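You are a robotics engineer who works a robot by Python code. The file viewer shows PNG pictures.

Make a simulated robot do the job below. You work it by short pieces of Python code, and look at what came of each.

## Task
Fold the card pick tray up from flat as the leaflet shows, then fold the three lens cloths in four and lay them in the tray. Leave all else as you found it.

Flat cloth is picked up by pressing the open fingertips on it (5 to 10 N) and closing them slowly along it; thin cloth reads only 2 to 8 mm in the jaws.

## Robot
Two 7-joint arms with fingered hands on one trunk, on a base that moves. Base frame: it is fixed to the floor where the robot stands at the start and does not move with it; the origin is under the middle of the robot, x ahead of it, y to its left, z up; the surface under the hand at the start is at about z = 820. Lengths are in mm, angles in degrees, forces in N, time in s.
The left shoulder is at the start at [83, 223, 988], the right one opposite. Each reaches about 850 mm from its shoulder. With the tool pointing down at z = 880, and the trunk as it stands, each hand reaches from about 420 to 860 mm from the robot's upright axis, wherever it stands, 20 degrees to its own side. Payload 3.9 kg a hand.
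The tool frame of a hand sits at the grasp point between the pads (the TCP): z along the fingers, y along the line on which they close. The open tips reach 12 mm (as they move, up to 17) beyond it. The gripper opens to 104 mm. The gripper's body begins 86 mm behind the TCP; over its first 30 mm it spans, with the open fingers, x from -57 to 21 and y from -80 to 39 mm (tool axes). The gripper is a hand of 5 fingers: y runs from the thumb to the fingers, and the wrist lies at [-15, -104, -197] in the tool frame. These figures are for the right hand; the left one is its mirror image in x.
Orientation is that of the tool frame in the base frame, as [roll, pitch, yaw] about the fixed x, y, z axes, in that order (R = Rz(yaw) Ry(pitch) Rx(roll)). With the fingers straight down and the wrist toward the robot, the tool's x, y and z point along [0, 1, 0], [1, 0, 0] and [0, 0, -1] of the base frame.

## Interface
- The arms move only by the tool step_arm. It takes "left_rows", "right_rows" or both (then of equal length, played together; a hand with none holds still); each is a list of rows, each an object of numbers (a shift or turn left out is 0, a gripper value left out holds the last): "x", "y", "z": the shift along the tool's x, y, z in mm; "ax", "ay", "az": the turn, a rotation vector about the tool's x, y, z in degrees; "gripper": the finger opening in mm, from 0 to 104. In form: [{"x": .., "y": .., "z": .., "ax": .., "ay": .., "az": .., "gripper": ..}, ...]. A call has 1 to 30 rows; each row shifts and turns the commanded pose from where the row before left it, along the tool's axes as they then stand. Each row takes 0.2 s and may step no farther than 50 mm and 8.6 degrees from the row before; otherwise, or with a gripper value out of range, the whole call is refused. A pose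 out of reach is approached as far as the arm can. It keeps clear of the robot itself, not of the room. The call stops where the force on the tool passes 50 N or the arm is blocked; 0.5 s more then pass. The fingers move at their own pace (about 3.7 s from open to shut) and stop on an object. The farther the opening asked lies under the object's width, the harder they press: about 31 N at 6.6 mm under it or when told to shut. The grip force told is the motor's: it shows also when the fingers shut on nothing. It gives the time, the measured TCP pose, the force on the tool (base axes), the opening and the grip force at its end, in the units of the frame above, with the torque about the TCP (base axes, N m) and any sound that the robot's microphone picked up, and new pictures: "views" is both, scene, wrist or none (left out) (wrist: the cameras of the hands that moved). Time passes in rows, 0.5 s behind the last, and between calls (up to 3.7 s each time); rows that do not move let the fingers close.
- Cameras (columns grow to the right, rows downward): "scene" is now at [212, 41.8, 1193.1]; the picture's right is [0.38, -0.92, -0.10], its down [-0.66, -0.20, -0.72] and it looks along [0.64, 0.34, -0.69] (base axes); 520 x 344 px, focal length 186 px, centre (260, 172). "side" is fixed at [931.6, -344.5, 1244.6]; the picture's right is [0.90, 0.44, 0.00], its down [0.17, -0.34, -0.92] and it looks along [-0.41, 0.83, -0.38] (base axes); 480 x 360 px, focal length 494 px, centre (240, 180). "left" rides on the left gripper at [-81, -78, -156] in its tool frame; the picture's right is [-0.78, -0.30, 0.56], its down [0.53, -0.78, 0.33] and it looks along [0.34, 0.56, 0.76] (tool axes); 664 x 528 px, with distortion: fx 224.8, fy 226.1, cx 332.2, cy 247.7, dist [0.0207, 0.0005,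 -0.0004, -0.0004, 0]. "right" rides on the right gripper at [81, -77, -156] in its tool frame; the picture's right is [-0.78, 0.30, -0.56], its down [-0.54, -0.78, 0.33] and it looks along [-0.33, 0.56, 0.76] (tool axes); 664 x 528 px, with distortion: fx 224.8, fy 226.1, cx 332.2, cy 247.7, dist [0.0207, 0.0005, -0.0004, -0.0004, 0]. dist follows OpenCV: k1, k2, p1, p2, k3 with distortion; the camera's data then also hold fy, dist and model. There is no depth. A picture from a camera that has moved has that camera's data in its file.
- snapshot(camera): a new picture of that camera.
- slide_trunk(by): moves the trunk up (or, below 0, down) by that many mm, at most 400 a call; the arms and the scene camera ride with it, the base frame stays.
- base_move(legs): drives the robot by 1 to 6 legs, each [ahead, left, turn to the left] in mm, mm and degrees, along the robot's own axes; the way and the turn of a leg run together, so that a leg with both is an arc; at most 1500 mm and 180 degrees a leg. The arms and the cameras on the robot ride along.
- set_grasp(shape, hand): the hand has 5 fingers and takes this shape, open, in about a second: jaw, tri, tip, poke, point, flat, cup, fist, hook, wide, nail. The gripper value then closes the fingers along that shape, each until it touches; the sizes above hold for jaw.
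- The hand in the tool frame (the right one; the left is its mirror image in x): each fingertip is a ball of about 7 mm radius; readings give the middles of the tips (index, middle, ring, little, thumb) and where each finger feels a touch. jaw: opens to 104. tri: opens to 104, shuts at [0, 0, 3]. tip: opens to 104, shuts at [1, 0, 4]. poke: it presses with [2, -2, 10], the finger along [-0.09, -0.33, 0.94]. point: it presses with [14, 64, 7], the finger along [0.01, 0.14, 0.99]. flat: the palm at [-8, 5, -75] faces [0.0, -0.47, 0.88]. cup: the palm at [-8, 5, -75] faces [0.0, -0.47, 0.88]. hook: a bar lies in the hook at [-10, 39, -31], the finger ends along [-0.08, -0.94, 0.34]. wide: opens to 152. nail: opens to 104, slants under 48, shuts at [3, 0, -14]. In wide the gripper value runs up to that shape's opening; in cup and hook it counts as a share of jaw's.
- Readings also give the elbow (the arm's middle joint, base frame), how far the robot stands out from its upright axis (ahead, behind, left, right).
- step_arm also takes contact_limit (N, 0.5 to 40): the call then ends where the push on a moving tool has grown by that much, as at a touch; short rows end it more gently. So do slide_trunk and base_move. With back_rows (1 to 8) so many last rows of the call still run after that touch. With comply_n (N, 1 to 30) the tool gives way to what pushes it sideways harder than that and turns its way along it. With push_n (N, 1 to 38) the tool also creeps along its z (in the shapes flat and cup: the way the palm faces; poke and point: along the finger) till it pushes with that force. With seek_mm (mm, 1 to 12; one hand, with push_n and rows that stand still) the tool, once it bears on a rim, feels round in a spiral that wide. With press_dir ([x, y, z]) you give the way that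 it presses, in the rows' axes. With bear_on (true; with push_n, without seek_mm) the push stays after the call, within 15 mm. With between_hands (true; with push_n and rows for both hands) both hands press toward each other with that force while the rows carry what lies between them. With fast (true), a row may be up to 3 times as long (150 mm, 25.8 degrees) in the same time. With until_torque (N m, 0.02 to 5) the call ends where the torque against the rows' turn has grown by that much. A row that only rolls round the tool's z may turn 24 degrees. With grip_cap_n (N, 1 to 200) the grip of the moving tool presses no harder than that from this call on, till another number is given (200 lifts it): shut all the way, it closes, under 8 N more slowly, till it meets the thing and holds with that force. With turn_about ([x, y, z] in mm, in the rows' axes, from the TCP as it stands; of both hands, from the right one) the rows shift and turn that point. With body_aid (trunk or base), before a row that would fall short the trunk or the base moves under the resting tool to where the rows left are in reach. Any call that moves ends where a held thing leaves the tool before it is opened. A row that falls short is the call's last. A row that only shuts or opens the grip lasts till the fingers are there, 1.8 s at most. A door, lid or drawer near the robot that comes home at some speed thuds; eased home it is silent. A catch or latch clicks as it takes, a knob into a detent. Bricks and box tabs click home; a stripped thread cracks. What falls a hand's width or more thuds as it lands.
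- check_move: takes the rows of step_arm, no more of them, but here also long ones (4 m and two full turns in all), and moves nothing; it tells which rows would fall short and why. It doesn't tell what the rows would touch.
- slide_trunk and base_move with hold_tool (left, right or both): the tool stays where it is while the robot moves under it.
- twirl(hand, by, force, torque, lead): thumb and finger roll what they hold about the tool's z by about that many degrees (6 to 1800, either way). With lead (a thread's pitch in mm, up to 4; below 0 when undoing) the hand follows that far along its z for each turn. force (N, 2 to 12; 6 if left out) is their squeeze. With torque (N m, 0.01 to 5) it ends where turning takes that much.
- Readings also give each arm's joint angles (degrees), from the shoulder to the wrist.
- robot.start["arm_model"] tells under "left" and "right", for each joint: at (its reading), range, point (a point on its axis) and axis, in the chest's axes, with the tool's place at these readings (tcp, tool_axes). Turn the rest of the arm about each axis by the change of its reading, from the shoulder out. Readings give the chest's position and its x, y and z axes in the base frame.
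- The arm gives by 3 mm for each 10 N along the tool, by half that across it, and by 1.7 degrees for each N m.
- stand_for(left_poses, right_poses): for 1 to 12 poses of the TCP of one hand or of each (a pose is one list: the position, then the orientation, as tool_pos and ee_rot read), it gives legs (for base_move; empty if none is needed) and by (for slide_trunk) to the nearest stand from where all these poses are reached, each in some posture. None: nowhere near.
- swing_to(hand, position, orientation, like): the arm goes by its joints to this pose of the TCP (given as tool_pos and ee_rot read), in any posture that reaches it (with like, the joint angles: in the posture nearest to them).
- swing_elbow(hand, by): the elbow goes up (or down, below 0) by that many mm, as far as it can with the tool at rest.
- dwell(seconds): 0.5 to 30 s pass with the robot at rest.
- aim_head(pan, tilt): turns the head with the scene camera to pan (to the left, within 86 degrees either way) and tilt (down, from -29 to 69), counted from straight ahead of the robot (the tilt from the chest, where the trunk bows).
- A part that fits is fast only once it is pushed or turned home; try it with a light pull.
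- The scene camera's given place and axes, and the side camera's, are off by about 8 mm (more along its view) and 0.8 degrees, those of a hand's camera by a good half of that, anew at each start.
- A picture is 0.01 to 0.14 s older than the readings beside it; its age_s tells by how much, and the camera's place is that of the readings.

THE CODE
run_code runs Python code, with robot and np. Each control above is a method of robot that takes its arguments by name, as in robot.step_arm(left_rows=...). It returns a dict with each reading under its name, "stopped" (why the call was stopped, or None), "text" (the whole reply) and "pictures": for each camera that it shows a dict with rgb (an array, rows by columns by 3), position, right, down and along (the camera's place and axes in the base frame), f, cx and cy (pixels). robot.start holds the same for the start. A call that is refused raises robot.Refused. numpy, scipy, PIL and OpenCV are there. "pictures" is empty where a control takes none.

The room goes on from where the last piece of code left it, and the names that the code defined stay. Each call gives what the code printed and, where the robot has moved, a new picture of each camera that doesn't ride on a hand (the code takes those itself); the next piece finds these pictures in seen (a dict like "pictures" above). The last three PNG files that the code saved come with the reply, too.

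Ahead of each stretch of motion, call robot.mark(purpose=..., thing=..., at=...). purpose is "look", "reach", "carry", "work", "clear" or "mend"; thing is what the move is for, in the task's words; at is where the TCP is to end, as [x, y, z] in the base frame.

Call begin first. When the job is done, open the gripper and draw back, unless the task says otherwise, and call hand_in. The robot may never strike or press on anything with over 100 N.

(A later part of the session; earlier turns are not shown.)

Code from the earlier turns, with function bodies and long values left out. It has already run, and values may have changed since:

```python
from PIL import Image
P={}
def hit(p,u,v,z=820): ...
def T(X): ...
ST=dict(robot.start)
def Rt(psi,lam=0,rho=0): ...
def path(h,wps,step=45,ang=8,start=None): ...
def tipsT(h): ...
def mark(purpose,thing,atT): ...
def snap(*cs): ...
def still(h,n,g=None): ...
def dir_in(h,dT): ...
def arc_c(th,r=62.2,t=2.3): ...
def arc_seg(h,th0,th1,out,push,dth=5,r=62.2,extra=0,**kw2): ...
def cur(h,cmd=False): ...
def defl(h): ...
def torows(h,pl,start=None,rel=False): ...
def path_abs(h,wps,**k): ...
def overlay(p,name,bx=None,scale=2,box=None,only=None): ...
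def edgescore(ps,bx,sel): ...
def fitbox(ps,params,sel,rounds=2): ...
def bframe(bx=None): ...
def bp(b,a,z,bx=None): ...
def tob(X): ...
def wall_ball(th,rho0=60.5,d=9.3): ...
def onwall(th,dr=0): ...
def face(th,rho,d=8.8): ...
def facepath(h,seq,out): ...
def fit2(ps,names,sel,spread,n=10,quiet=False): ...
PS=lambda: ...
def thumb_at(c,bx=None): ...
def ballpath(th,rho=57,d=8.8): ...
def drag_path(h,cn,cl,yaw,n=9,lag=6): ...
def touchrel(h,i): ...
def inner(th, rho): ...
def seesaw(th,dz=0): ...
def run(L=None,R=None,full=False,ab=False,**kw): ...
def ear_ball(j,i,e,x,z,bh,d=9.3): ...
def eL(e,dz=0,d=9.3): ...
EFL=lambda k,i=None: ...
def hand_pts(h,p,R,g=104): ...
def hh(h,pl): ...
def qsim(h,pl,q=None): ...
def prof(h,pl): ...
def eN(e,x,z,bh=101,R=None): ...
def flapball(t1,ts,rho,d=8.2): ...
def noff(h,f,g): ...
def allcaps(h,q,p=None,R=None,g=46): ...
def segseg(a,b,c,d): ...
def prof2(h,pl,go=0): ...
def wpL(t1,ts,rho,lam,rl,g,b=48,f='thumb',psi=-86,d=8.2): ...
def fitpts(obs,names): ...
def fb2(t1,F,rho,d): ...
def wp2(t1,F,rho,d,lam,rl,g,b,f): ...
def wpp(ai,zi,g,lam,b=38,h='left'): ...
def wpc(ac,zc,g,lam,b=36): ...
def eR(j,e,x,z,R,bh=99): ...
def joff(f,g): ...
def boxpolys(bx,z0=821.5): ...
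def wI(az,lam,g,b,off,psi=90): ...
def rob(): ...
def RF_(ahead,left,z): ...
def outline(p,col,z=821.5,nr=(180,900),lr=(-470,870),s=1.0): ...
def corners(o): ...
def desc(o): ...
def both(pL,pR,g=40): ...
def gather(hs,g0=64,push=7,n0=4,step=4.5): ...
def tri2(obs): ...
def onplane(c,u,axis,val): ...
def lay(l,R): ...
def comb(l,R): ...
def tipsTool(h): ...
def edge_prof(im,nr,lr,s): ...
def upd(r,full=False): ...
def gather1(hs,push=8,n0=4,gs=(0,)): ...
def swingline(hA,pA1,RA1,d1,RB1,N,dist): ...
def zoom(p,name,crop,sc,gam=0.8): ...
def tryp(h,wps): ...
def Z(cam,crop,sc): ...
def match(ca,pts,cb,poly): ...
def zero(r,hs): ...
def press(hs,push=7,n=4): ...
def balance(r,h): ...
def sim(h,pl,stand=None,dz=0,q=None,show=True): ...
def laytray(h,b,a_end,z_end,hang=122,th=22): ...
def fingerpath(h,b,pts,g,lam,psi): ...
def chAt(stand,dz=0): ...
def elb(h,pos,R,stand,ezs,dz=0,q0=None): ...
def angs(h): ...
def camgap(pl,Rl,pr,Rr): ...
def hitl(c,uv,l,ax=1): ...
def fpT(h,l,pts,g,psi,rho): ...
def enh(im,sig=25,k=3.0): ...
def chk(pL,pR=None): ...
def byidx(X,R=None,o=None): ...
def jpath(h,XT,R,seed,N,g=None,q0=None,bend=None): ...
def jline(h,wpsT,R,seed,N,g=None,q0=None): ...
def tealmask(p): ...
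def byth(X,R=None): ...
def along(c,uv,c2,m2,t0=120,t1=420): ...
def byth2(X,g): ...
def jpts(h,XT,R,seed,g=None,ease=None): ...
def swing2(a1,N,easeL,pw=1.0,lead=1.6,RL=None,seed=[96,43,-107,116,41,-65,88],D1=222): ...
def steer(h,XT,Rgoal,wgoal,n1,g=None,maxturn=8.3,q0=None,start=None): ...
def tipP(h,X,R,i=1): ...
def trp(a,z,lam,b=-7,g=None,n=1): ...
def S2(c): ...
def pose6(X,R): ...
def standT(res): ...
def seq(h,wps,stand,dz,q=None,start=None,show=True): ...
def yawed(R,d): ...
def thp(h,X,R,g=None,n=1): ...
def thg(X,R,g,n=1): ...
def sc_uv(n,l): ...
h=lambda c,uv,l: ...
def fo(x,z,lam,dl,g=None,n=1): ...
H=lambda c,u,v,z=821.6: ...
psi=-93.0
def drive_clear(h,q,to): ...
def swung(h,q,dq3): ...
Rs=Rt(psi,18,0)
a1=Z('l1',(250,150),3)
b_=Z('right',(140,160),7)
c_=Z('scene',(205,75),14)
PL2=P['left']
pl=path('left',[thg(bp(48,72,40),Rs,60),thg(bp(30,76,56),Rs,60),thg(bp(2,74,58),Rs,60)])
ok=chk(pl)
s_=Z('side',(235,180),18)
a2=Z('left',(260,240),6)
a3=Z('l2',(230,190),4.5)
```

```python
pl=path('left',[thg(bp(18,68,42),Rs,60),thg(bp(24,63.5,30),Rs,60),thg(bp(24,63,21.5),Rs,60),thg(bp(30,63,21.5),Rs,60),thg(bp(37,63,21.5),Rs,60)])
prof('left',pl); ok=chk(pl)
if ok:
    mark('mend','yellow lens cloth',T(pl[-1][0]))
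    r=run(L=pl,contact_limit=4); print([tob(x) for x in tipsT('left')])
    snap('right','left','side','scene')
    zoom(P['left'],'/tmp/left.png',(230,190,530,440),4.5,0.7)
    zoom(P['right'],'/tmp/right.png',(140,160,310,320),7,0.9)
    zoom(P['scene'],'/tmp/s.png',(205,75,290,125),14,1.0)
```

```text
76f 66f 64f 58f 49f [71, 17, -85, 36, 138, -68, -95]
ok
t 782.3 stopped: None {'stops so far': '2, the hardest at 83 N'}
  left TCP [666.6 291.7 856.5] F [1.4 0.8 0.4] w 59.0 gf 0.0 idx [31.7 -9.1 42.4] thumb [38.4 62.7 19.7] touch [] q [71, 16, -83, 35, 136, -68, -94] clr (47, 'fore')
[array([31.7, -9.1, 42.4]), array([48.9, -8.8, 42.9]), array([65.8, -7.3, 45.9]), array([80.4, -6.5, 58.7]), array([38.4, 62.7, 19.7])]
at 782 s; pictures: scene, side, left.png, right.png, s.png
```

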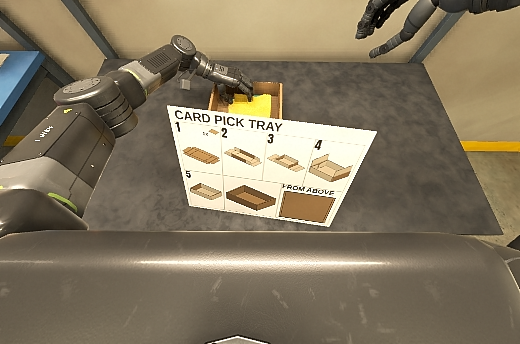

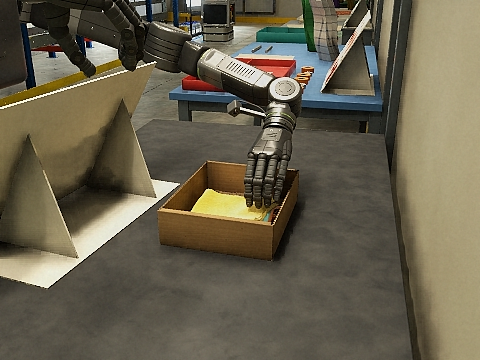

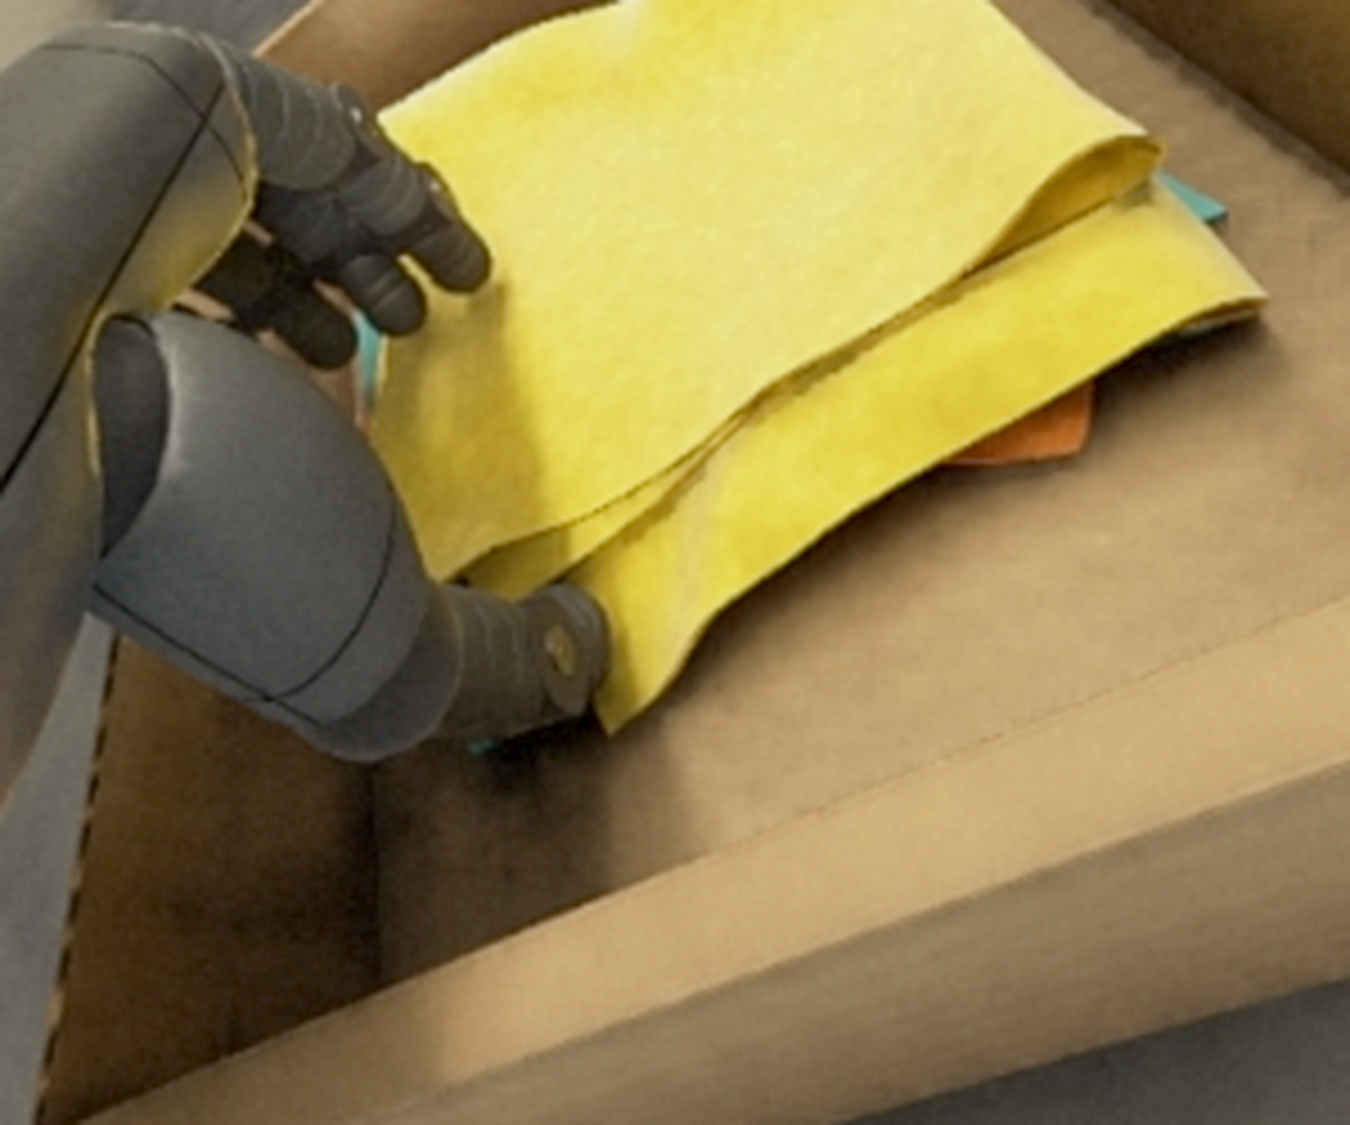

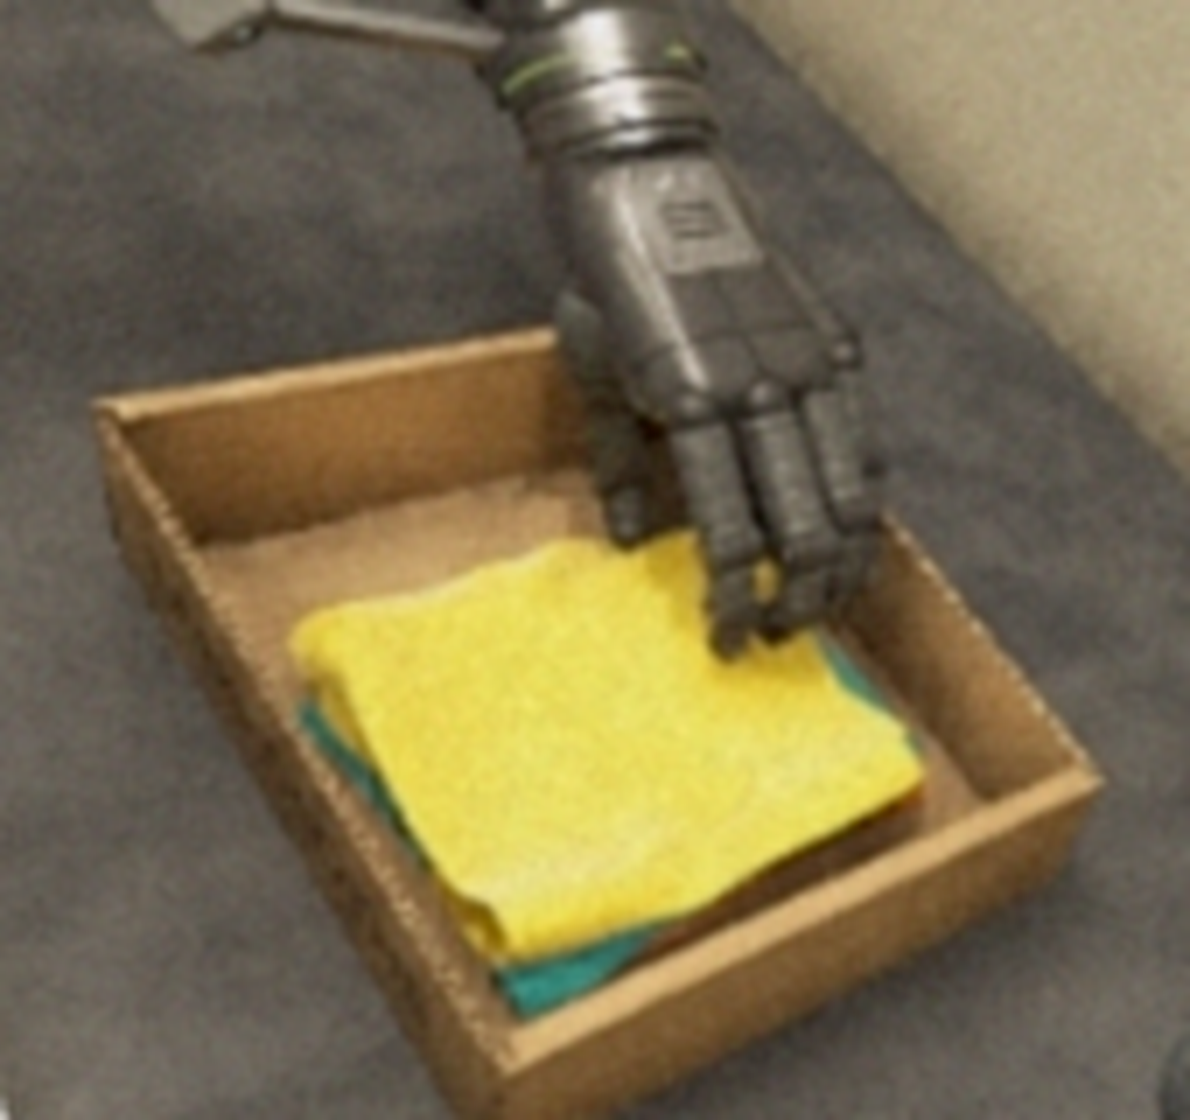

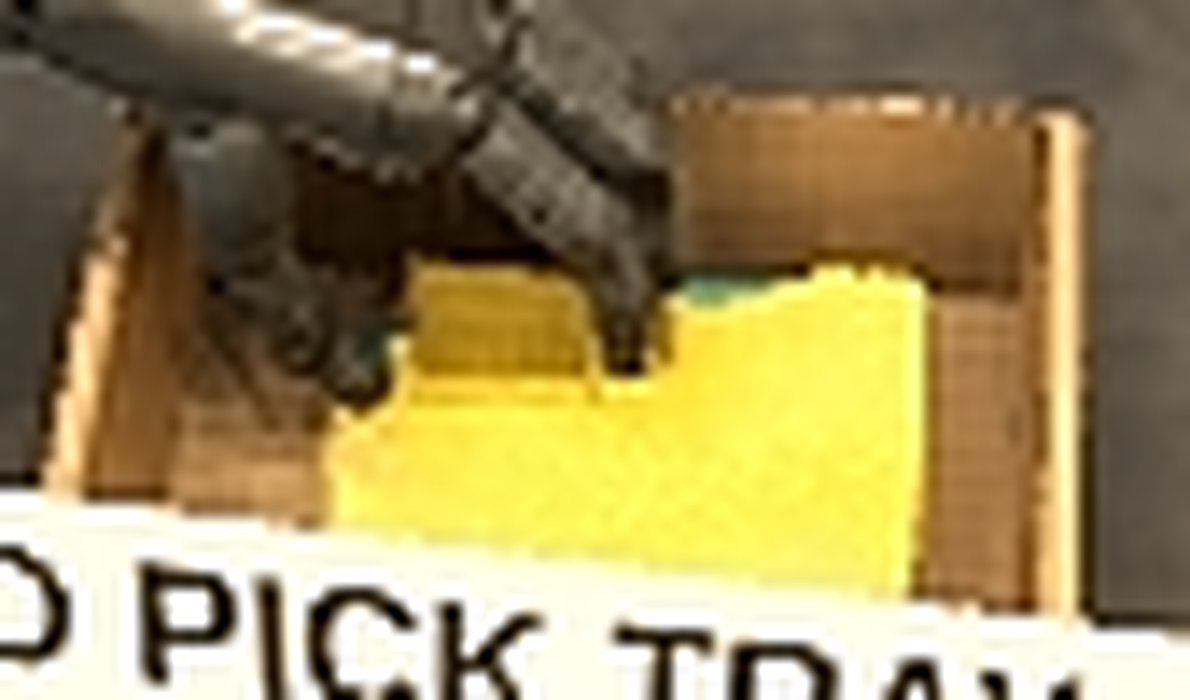

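```python
pl=path('left',[thg(bp(38,66,32),Rs,60),thg(bp(32,66,60),Rs,60),thg(bp(5,45,120),Rt(psi,10,0),60,2),thg(bp(-5,10,175),Rt(psi+3,2,0),60,2)])
prof('left',pl); ok=chk(pl)
if ok:
    mark('clear','yellow lens cloth',T(pl[-1][0]))
    r=run(L=pl)
    snap('right','left','side','scene')
    zoom(P['left'],'/tmp/left.png',(270,190,600,500),4,0.9)
    zoom(P['right'],'/tmp/right.png',(140,180,310,340),7,1.0)
    zoom(P['side'],'/tmp/side.png',(145,140,315,270),7,0.9)
```

```text
54f 71f 80f 87f 93f 105f [93, 23, -96, 70, 123, -59, -52]
ok
t 783.9 stopped: None {'stops so far': '2, the hardest at 83 N'}
  left TCP [ 621.5  238.8 1001. ] F [0.7 0.2 0.3] w 59.0 gf 0.1 idx [ -8.6 -65.1 176.5] thumb [ -5.7  10.3 174.4] touch [] q [93, 23, -96, 71, 124, -58, -52] clr (105, 'fore')
at 784 s; pictures: scene, side, left.png, right.png, side.png
```

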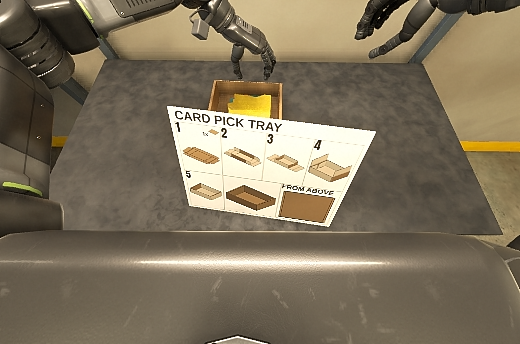

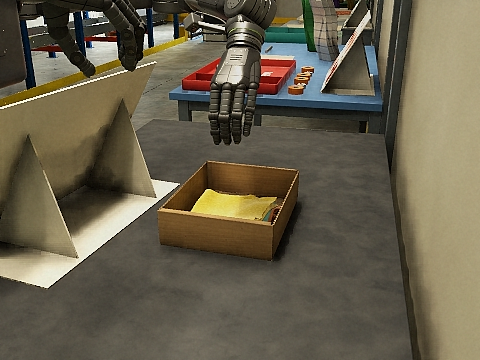

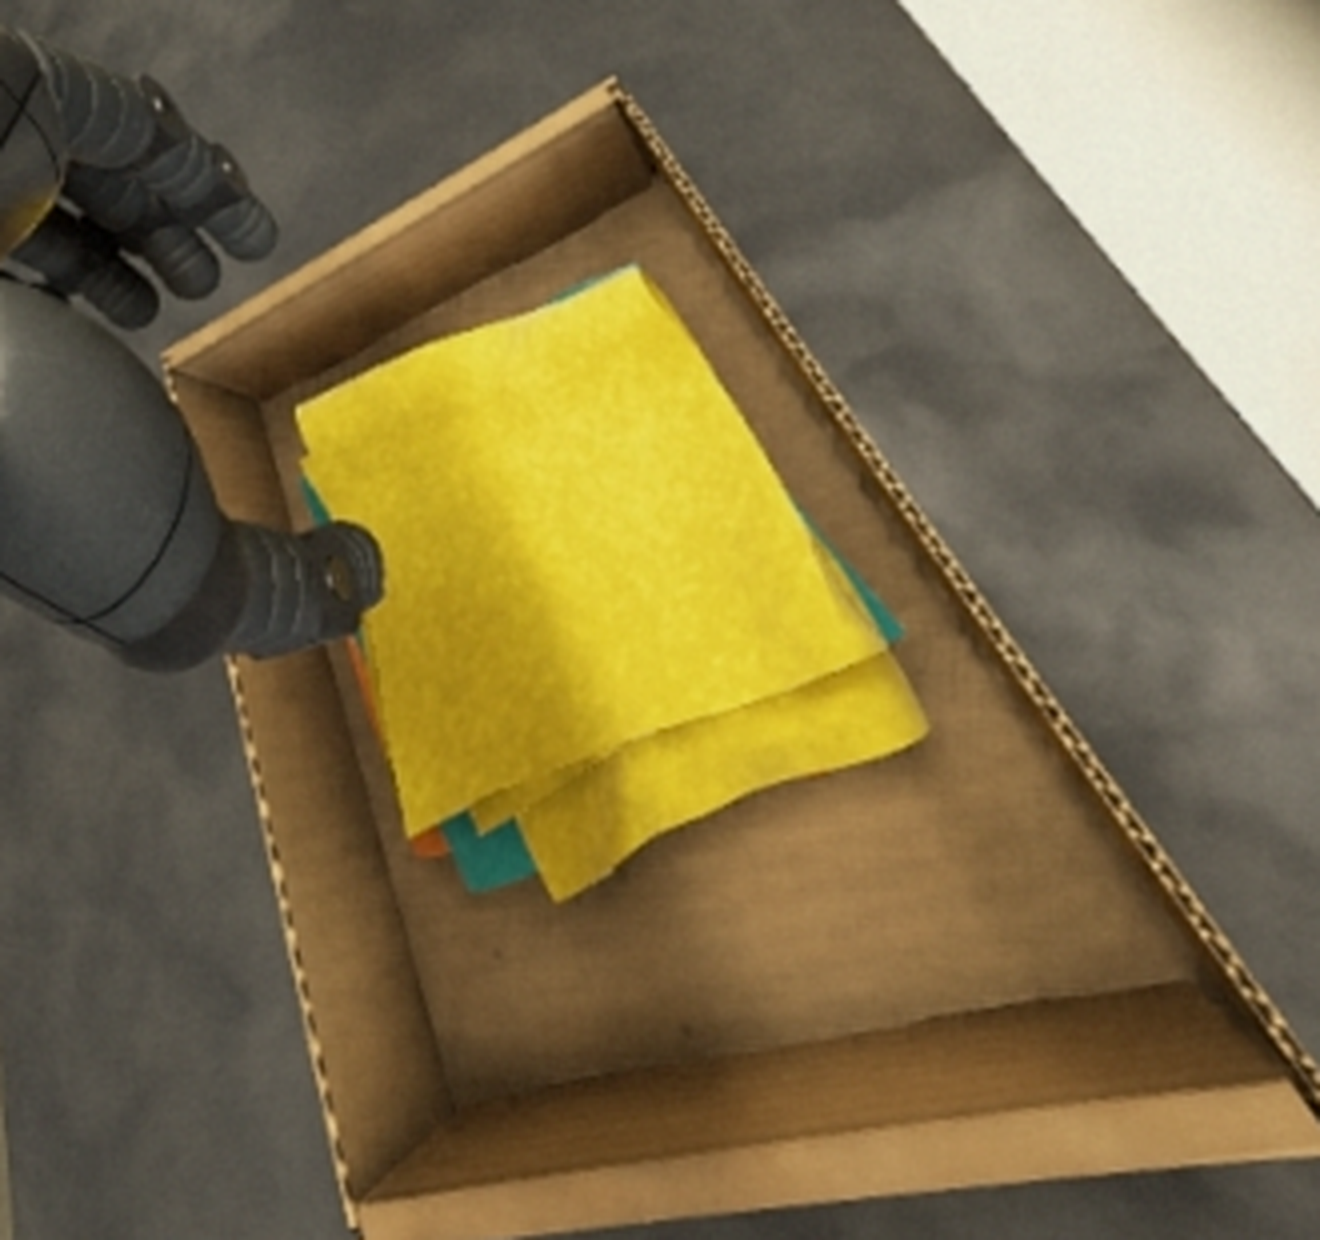

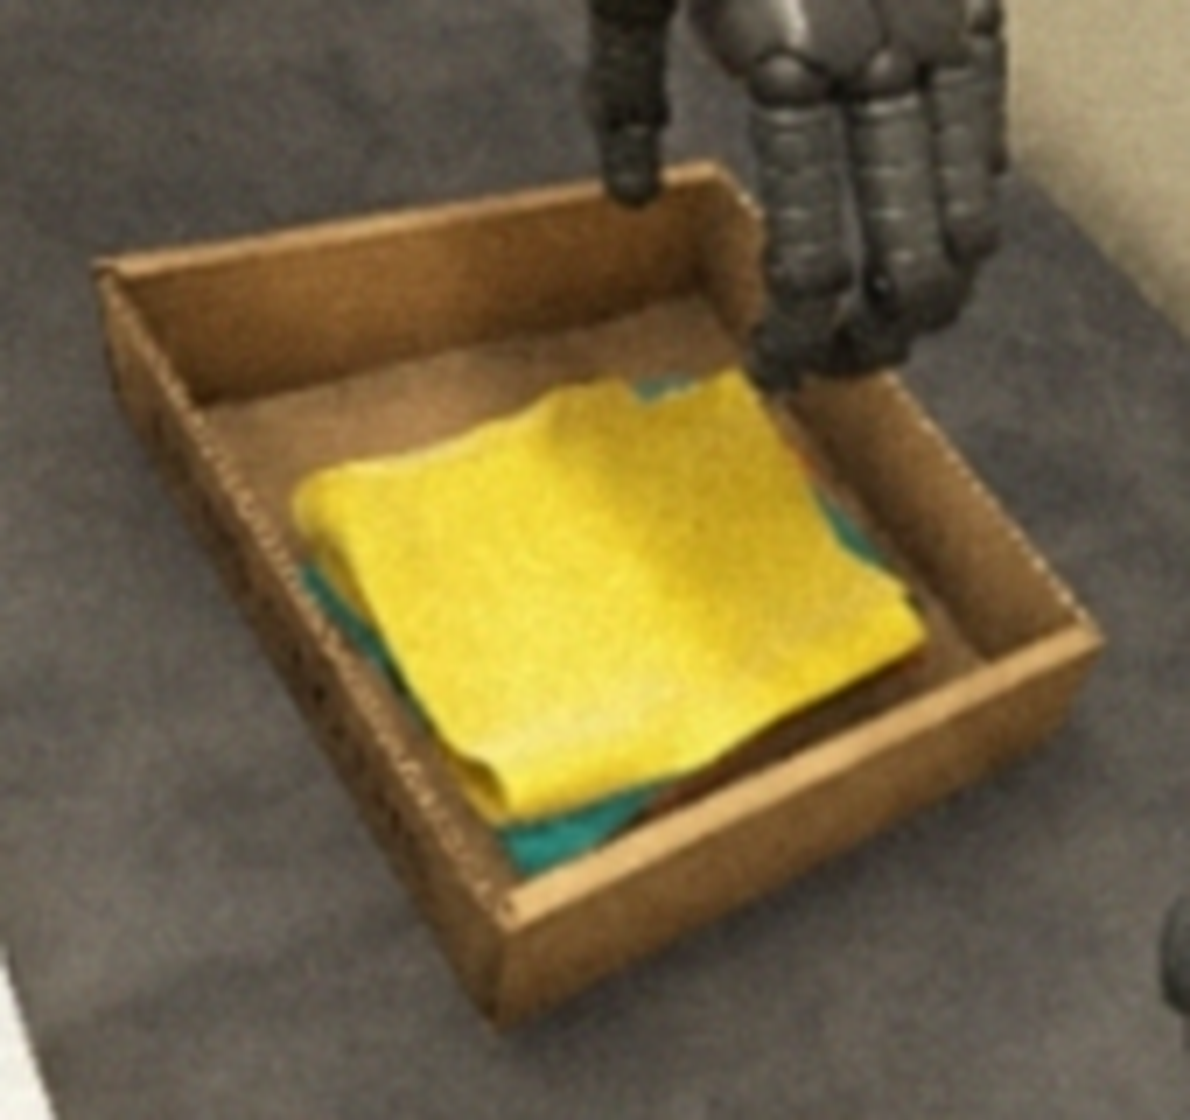

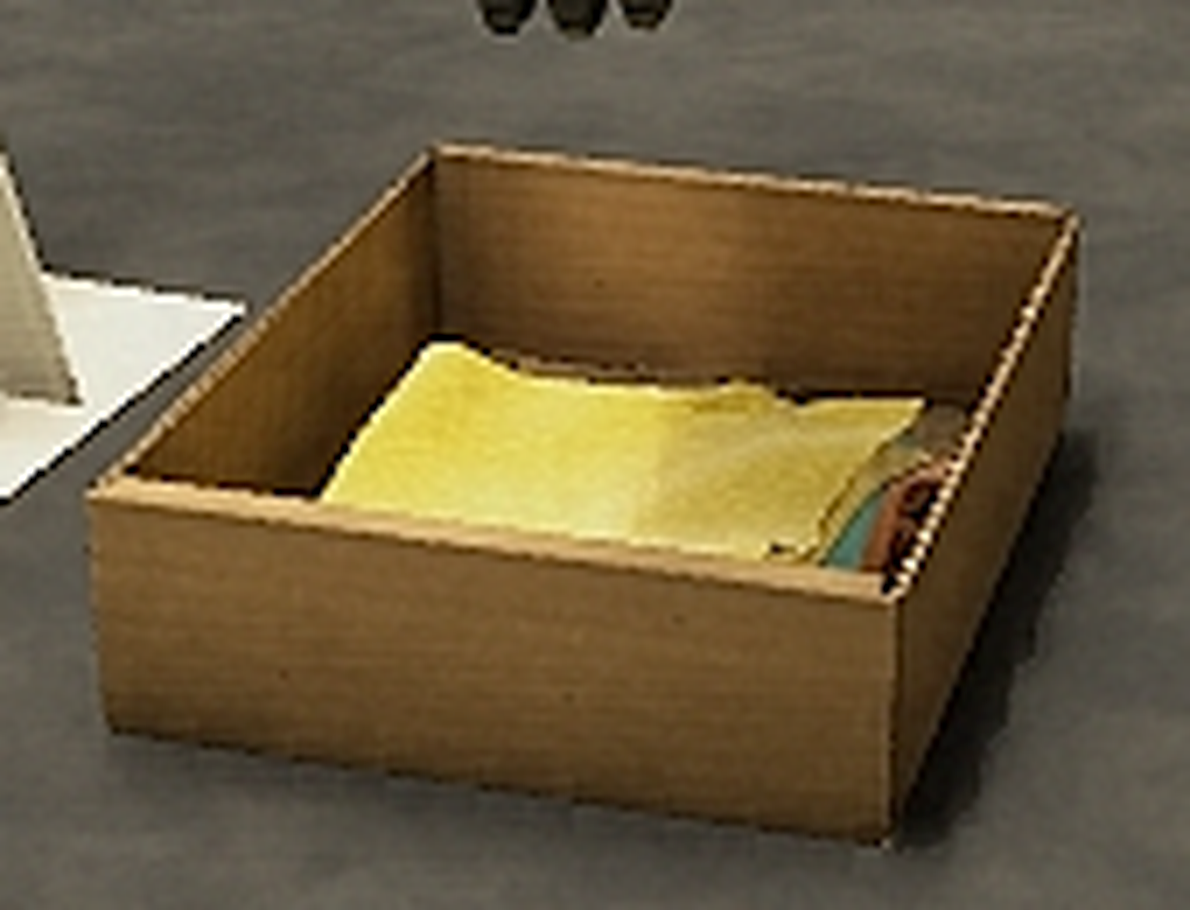

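```python
a2=Z('left',(270,190),4); b_=Z('right',(140,180),7); s_=Z('side',(145,140),7)
for nm,o in [('A',[a2(410,840),b_(735,372)]),('C',[a2(560,903),b_(618,378)]),('near low',[a2(930,730),b_(294,500)]),('near top',[a2(885,645),b_(325,480)]),('ridge near',[a2(638,265),b_(510,812)]),('ridge far',[a2(295,408),b_(928,634)])]:
    X,e=tri2(o); print(nm,tob(X),e)
print('B',tob(T(hit(P['left'],*a2(481,835)[1],821.5+27))))
for nm,o in [('-a,-b',[a2(613,76),b_(508,925),s_(86,487)]),('-a,+b',[a2(163,356),b_(1105,636),s_(895,597)]),('+a,+b',[a2(352,1228),b_(715,163),s_(1078,212)])]:
    X,e=tri2(o); print(nm,tob(X),e)
# leaflet: compare the side camera's picture now with the start
s0=robot.start['pictures']['side']['rgb']; s1=P['side']['rgb']
Image.fromarray(np.hstack([s0,s1,(0.5*s0+0.5*s1).astype(np.uint8)])).save('/tmp/cmp.png')
```

```text
A [69.2 51.6 29.2] [0.0, 0.0]
C [38.  75.9 12.3] [1.2, 1.2]
near low [-73.1  60.5  12.4] [1.0, 1.0]
near top [-73.7  41.   43.5] [3.1, 3.1]
ridge near [-72.2 -78.8  29.5] [0.6, 0.6]
ridge far [ 58.9 -85.9  42.6] [0.9, 0.9]
B [47.2 55.4 27. ]
-a,-b [ -96.4 -124.9   64.4] [0.9, 1.3, 0.5]
-a,+b [  99.1 -123.4   63.2] [1.1, 1.3, 0.2]
+a,+b [ 96.8 121.7  63.2] [1.5, 1.9, 1.2]
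at 784 s; pictures: cmp.png
```

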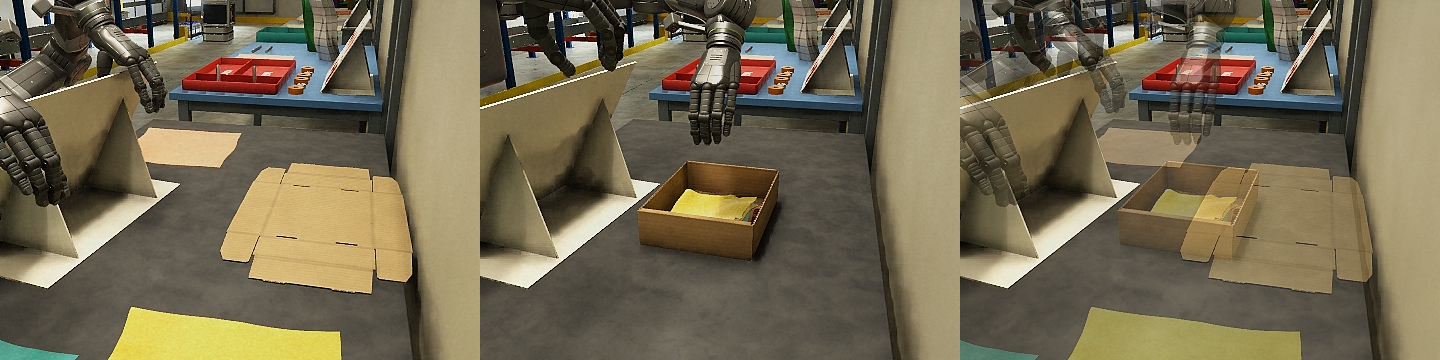

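```python
pL=path('left',[((585,262,1090),Rt(-78,6,-3),66),((535,300,1160),Rt(-62,11,-7),72),((505,325,1185),Rt(-50,15,-10),72)])
pR=path('right',[((505,-25,1190),Rt(30,15,15),72,len(pL))])
prof('left',pL); prof('right',pR); both(pL,pR,72); ok=chk(pL,pR)
if ok:
    mark('clear','card pick tray',(505,325,1185))
    r=run(L=pL,R=pR)
    snap('right','left','side','scene')
    zoom(P['left'],'/tmp/left.png',(280,230,480,440),6,0.9)
    zoom(P['side'],'/tmp/side.png',(145,140,315,270),7,0.9)
    print(ST['left_width'],ST['right_width'])
```

```text
114c 125c 143c 155c 155p 156p 153p 152p [122, 58, -101, 117, 114, -43, 9]
168p 170p 173p 175p 177p 180p 182p 185p [120, 81, -94, 117, 111, -56, 11]
hands (164, 'idx-idx')
ok
t 786.7 stopped: None {'stops so far': '2, the hardest at 83 N'}
  left TCP [ 505.2  325.7 1185.6] F [1.4 0.3 0. ] w 71.2 gf 0.1 idx [-101.2   18.   372.1] thumb [-152.8   82.6  350.5] touch [] q [123, 58, -102, 117, 113, -43, 10] clr (153, 'palm')
  right TCP [ 505.4  -24.4 1190.2] F [-0.3  0.3  0.5] w 71.5 gf 0.1 idx [ -74.9 -267.7  377.8] thumb [-142.2 -318.6  354.9] touch [] q [119, 81, -93, 116, 112, -56, 10] clr (185, 'palm')
71.2 71.5
at 787 s; pictures: scene, side, left.png, side.png
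```

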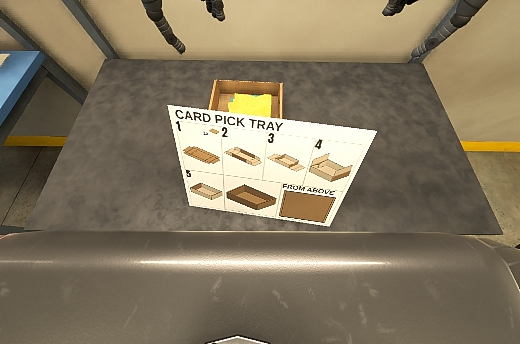

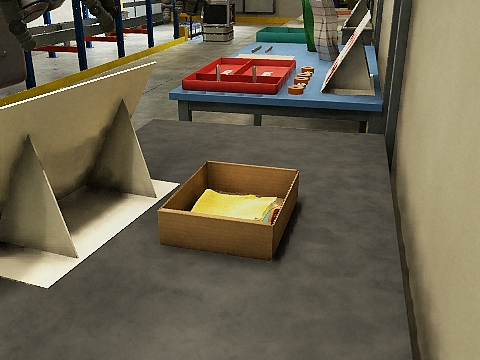

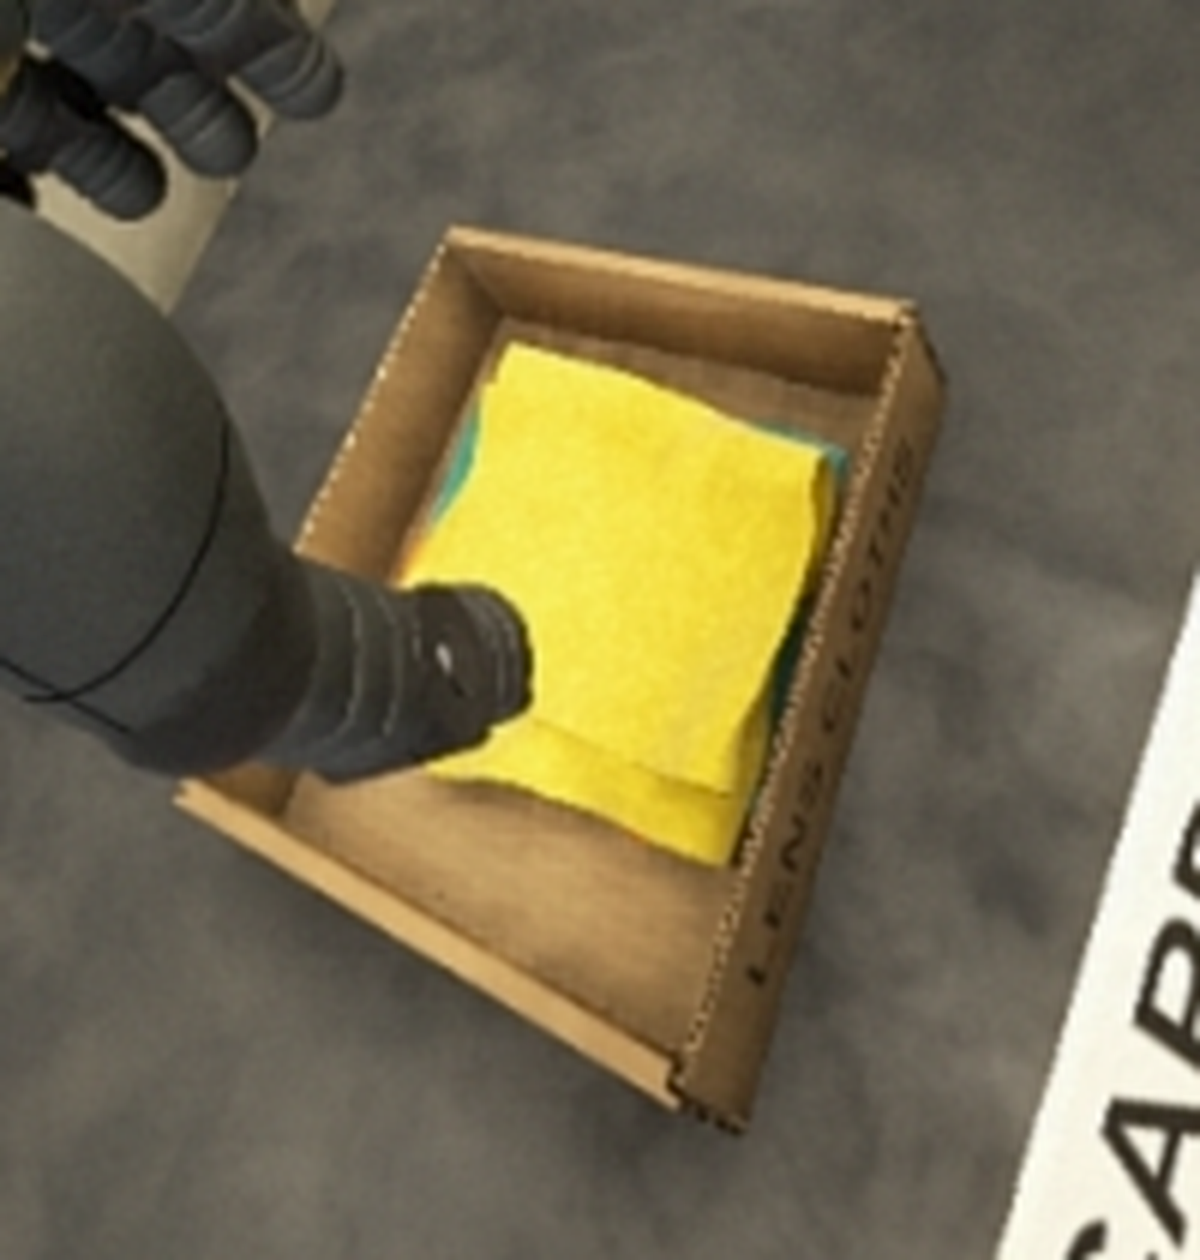

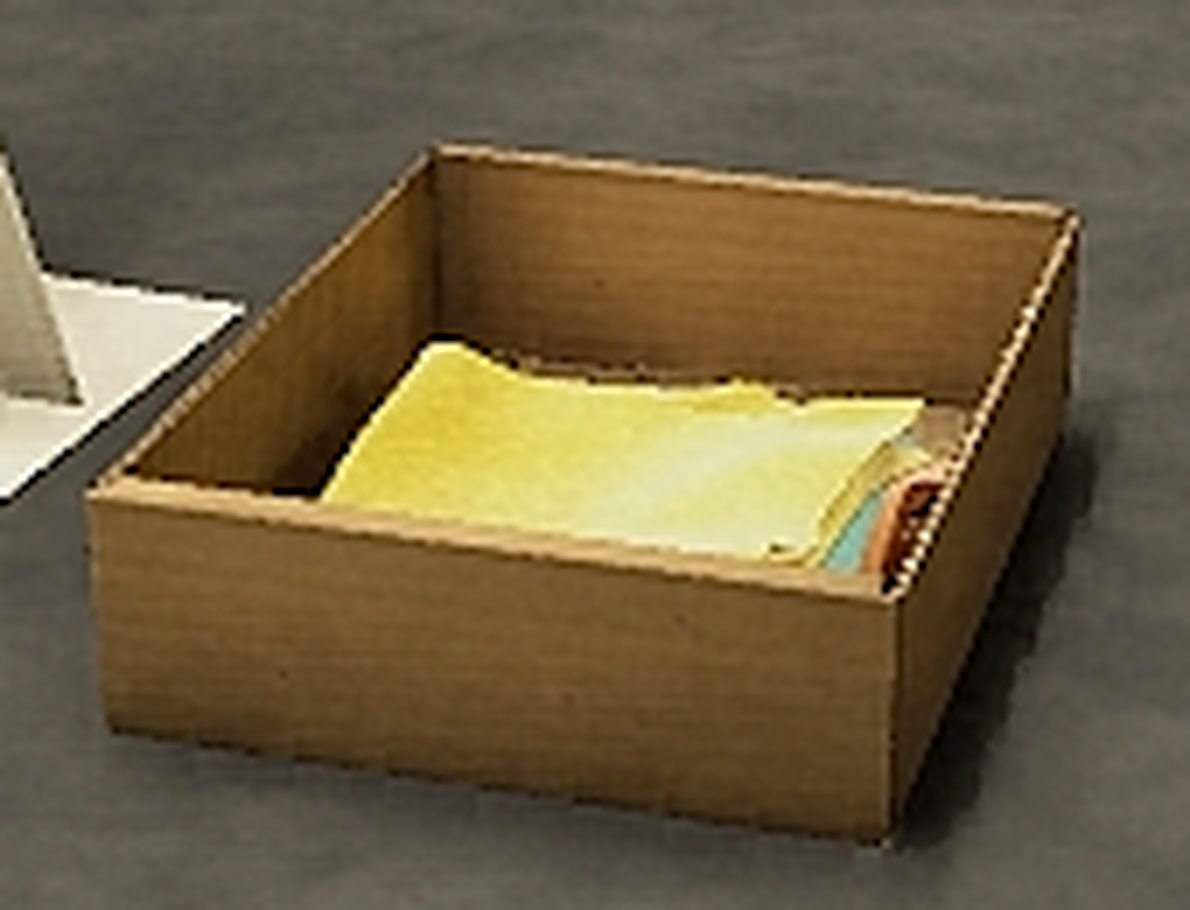

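Request:
hand_in()

```text
Handed in.
```

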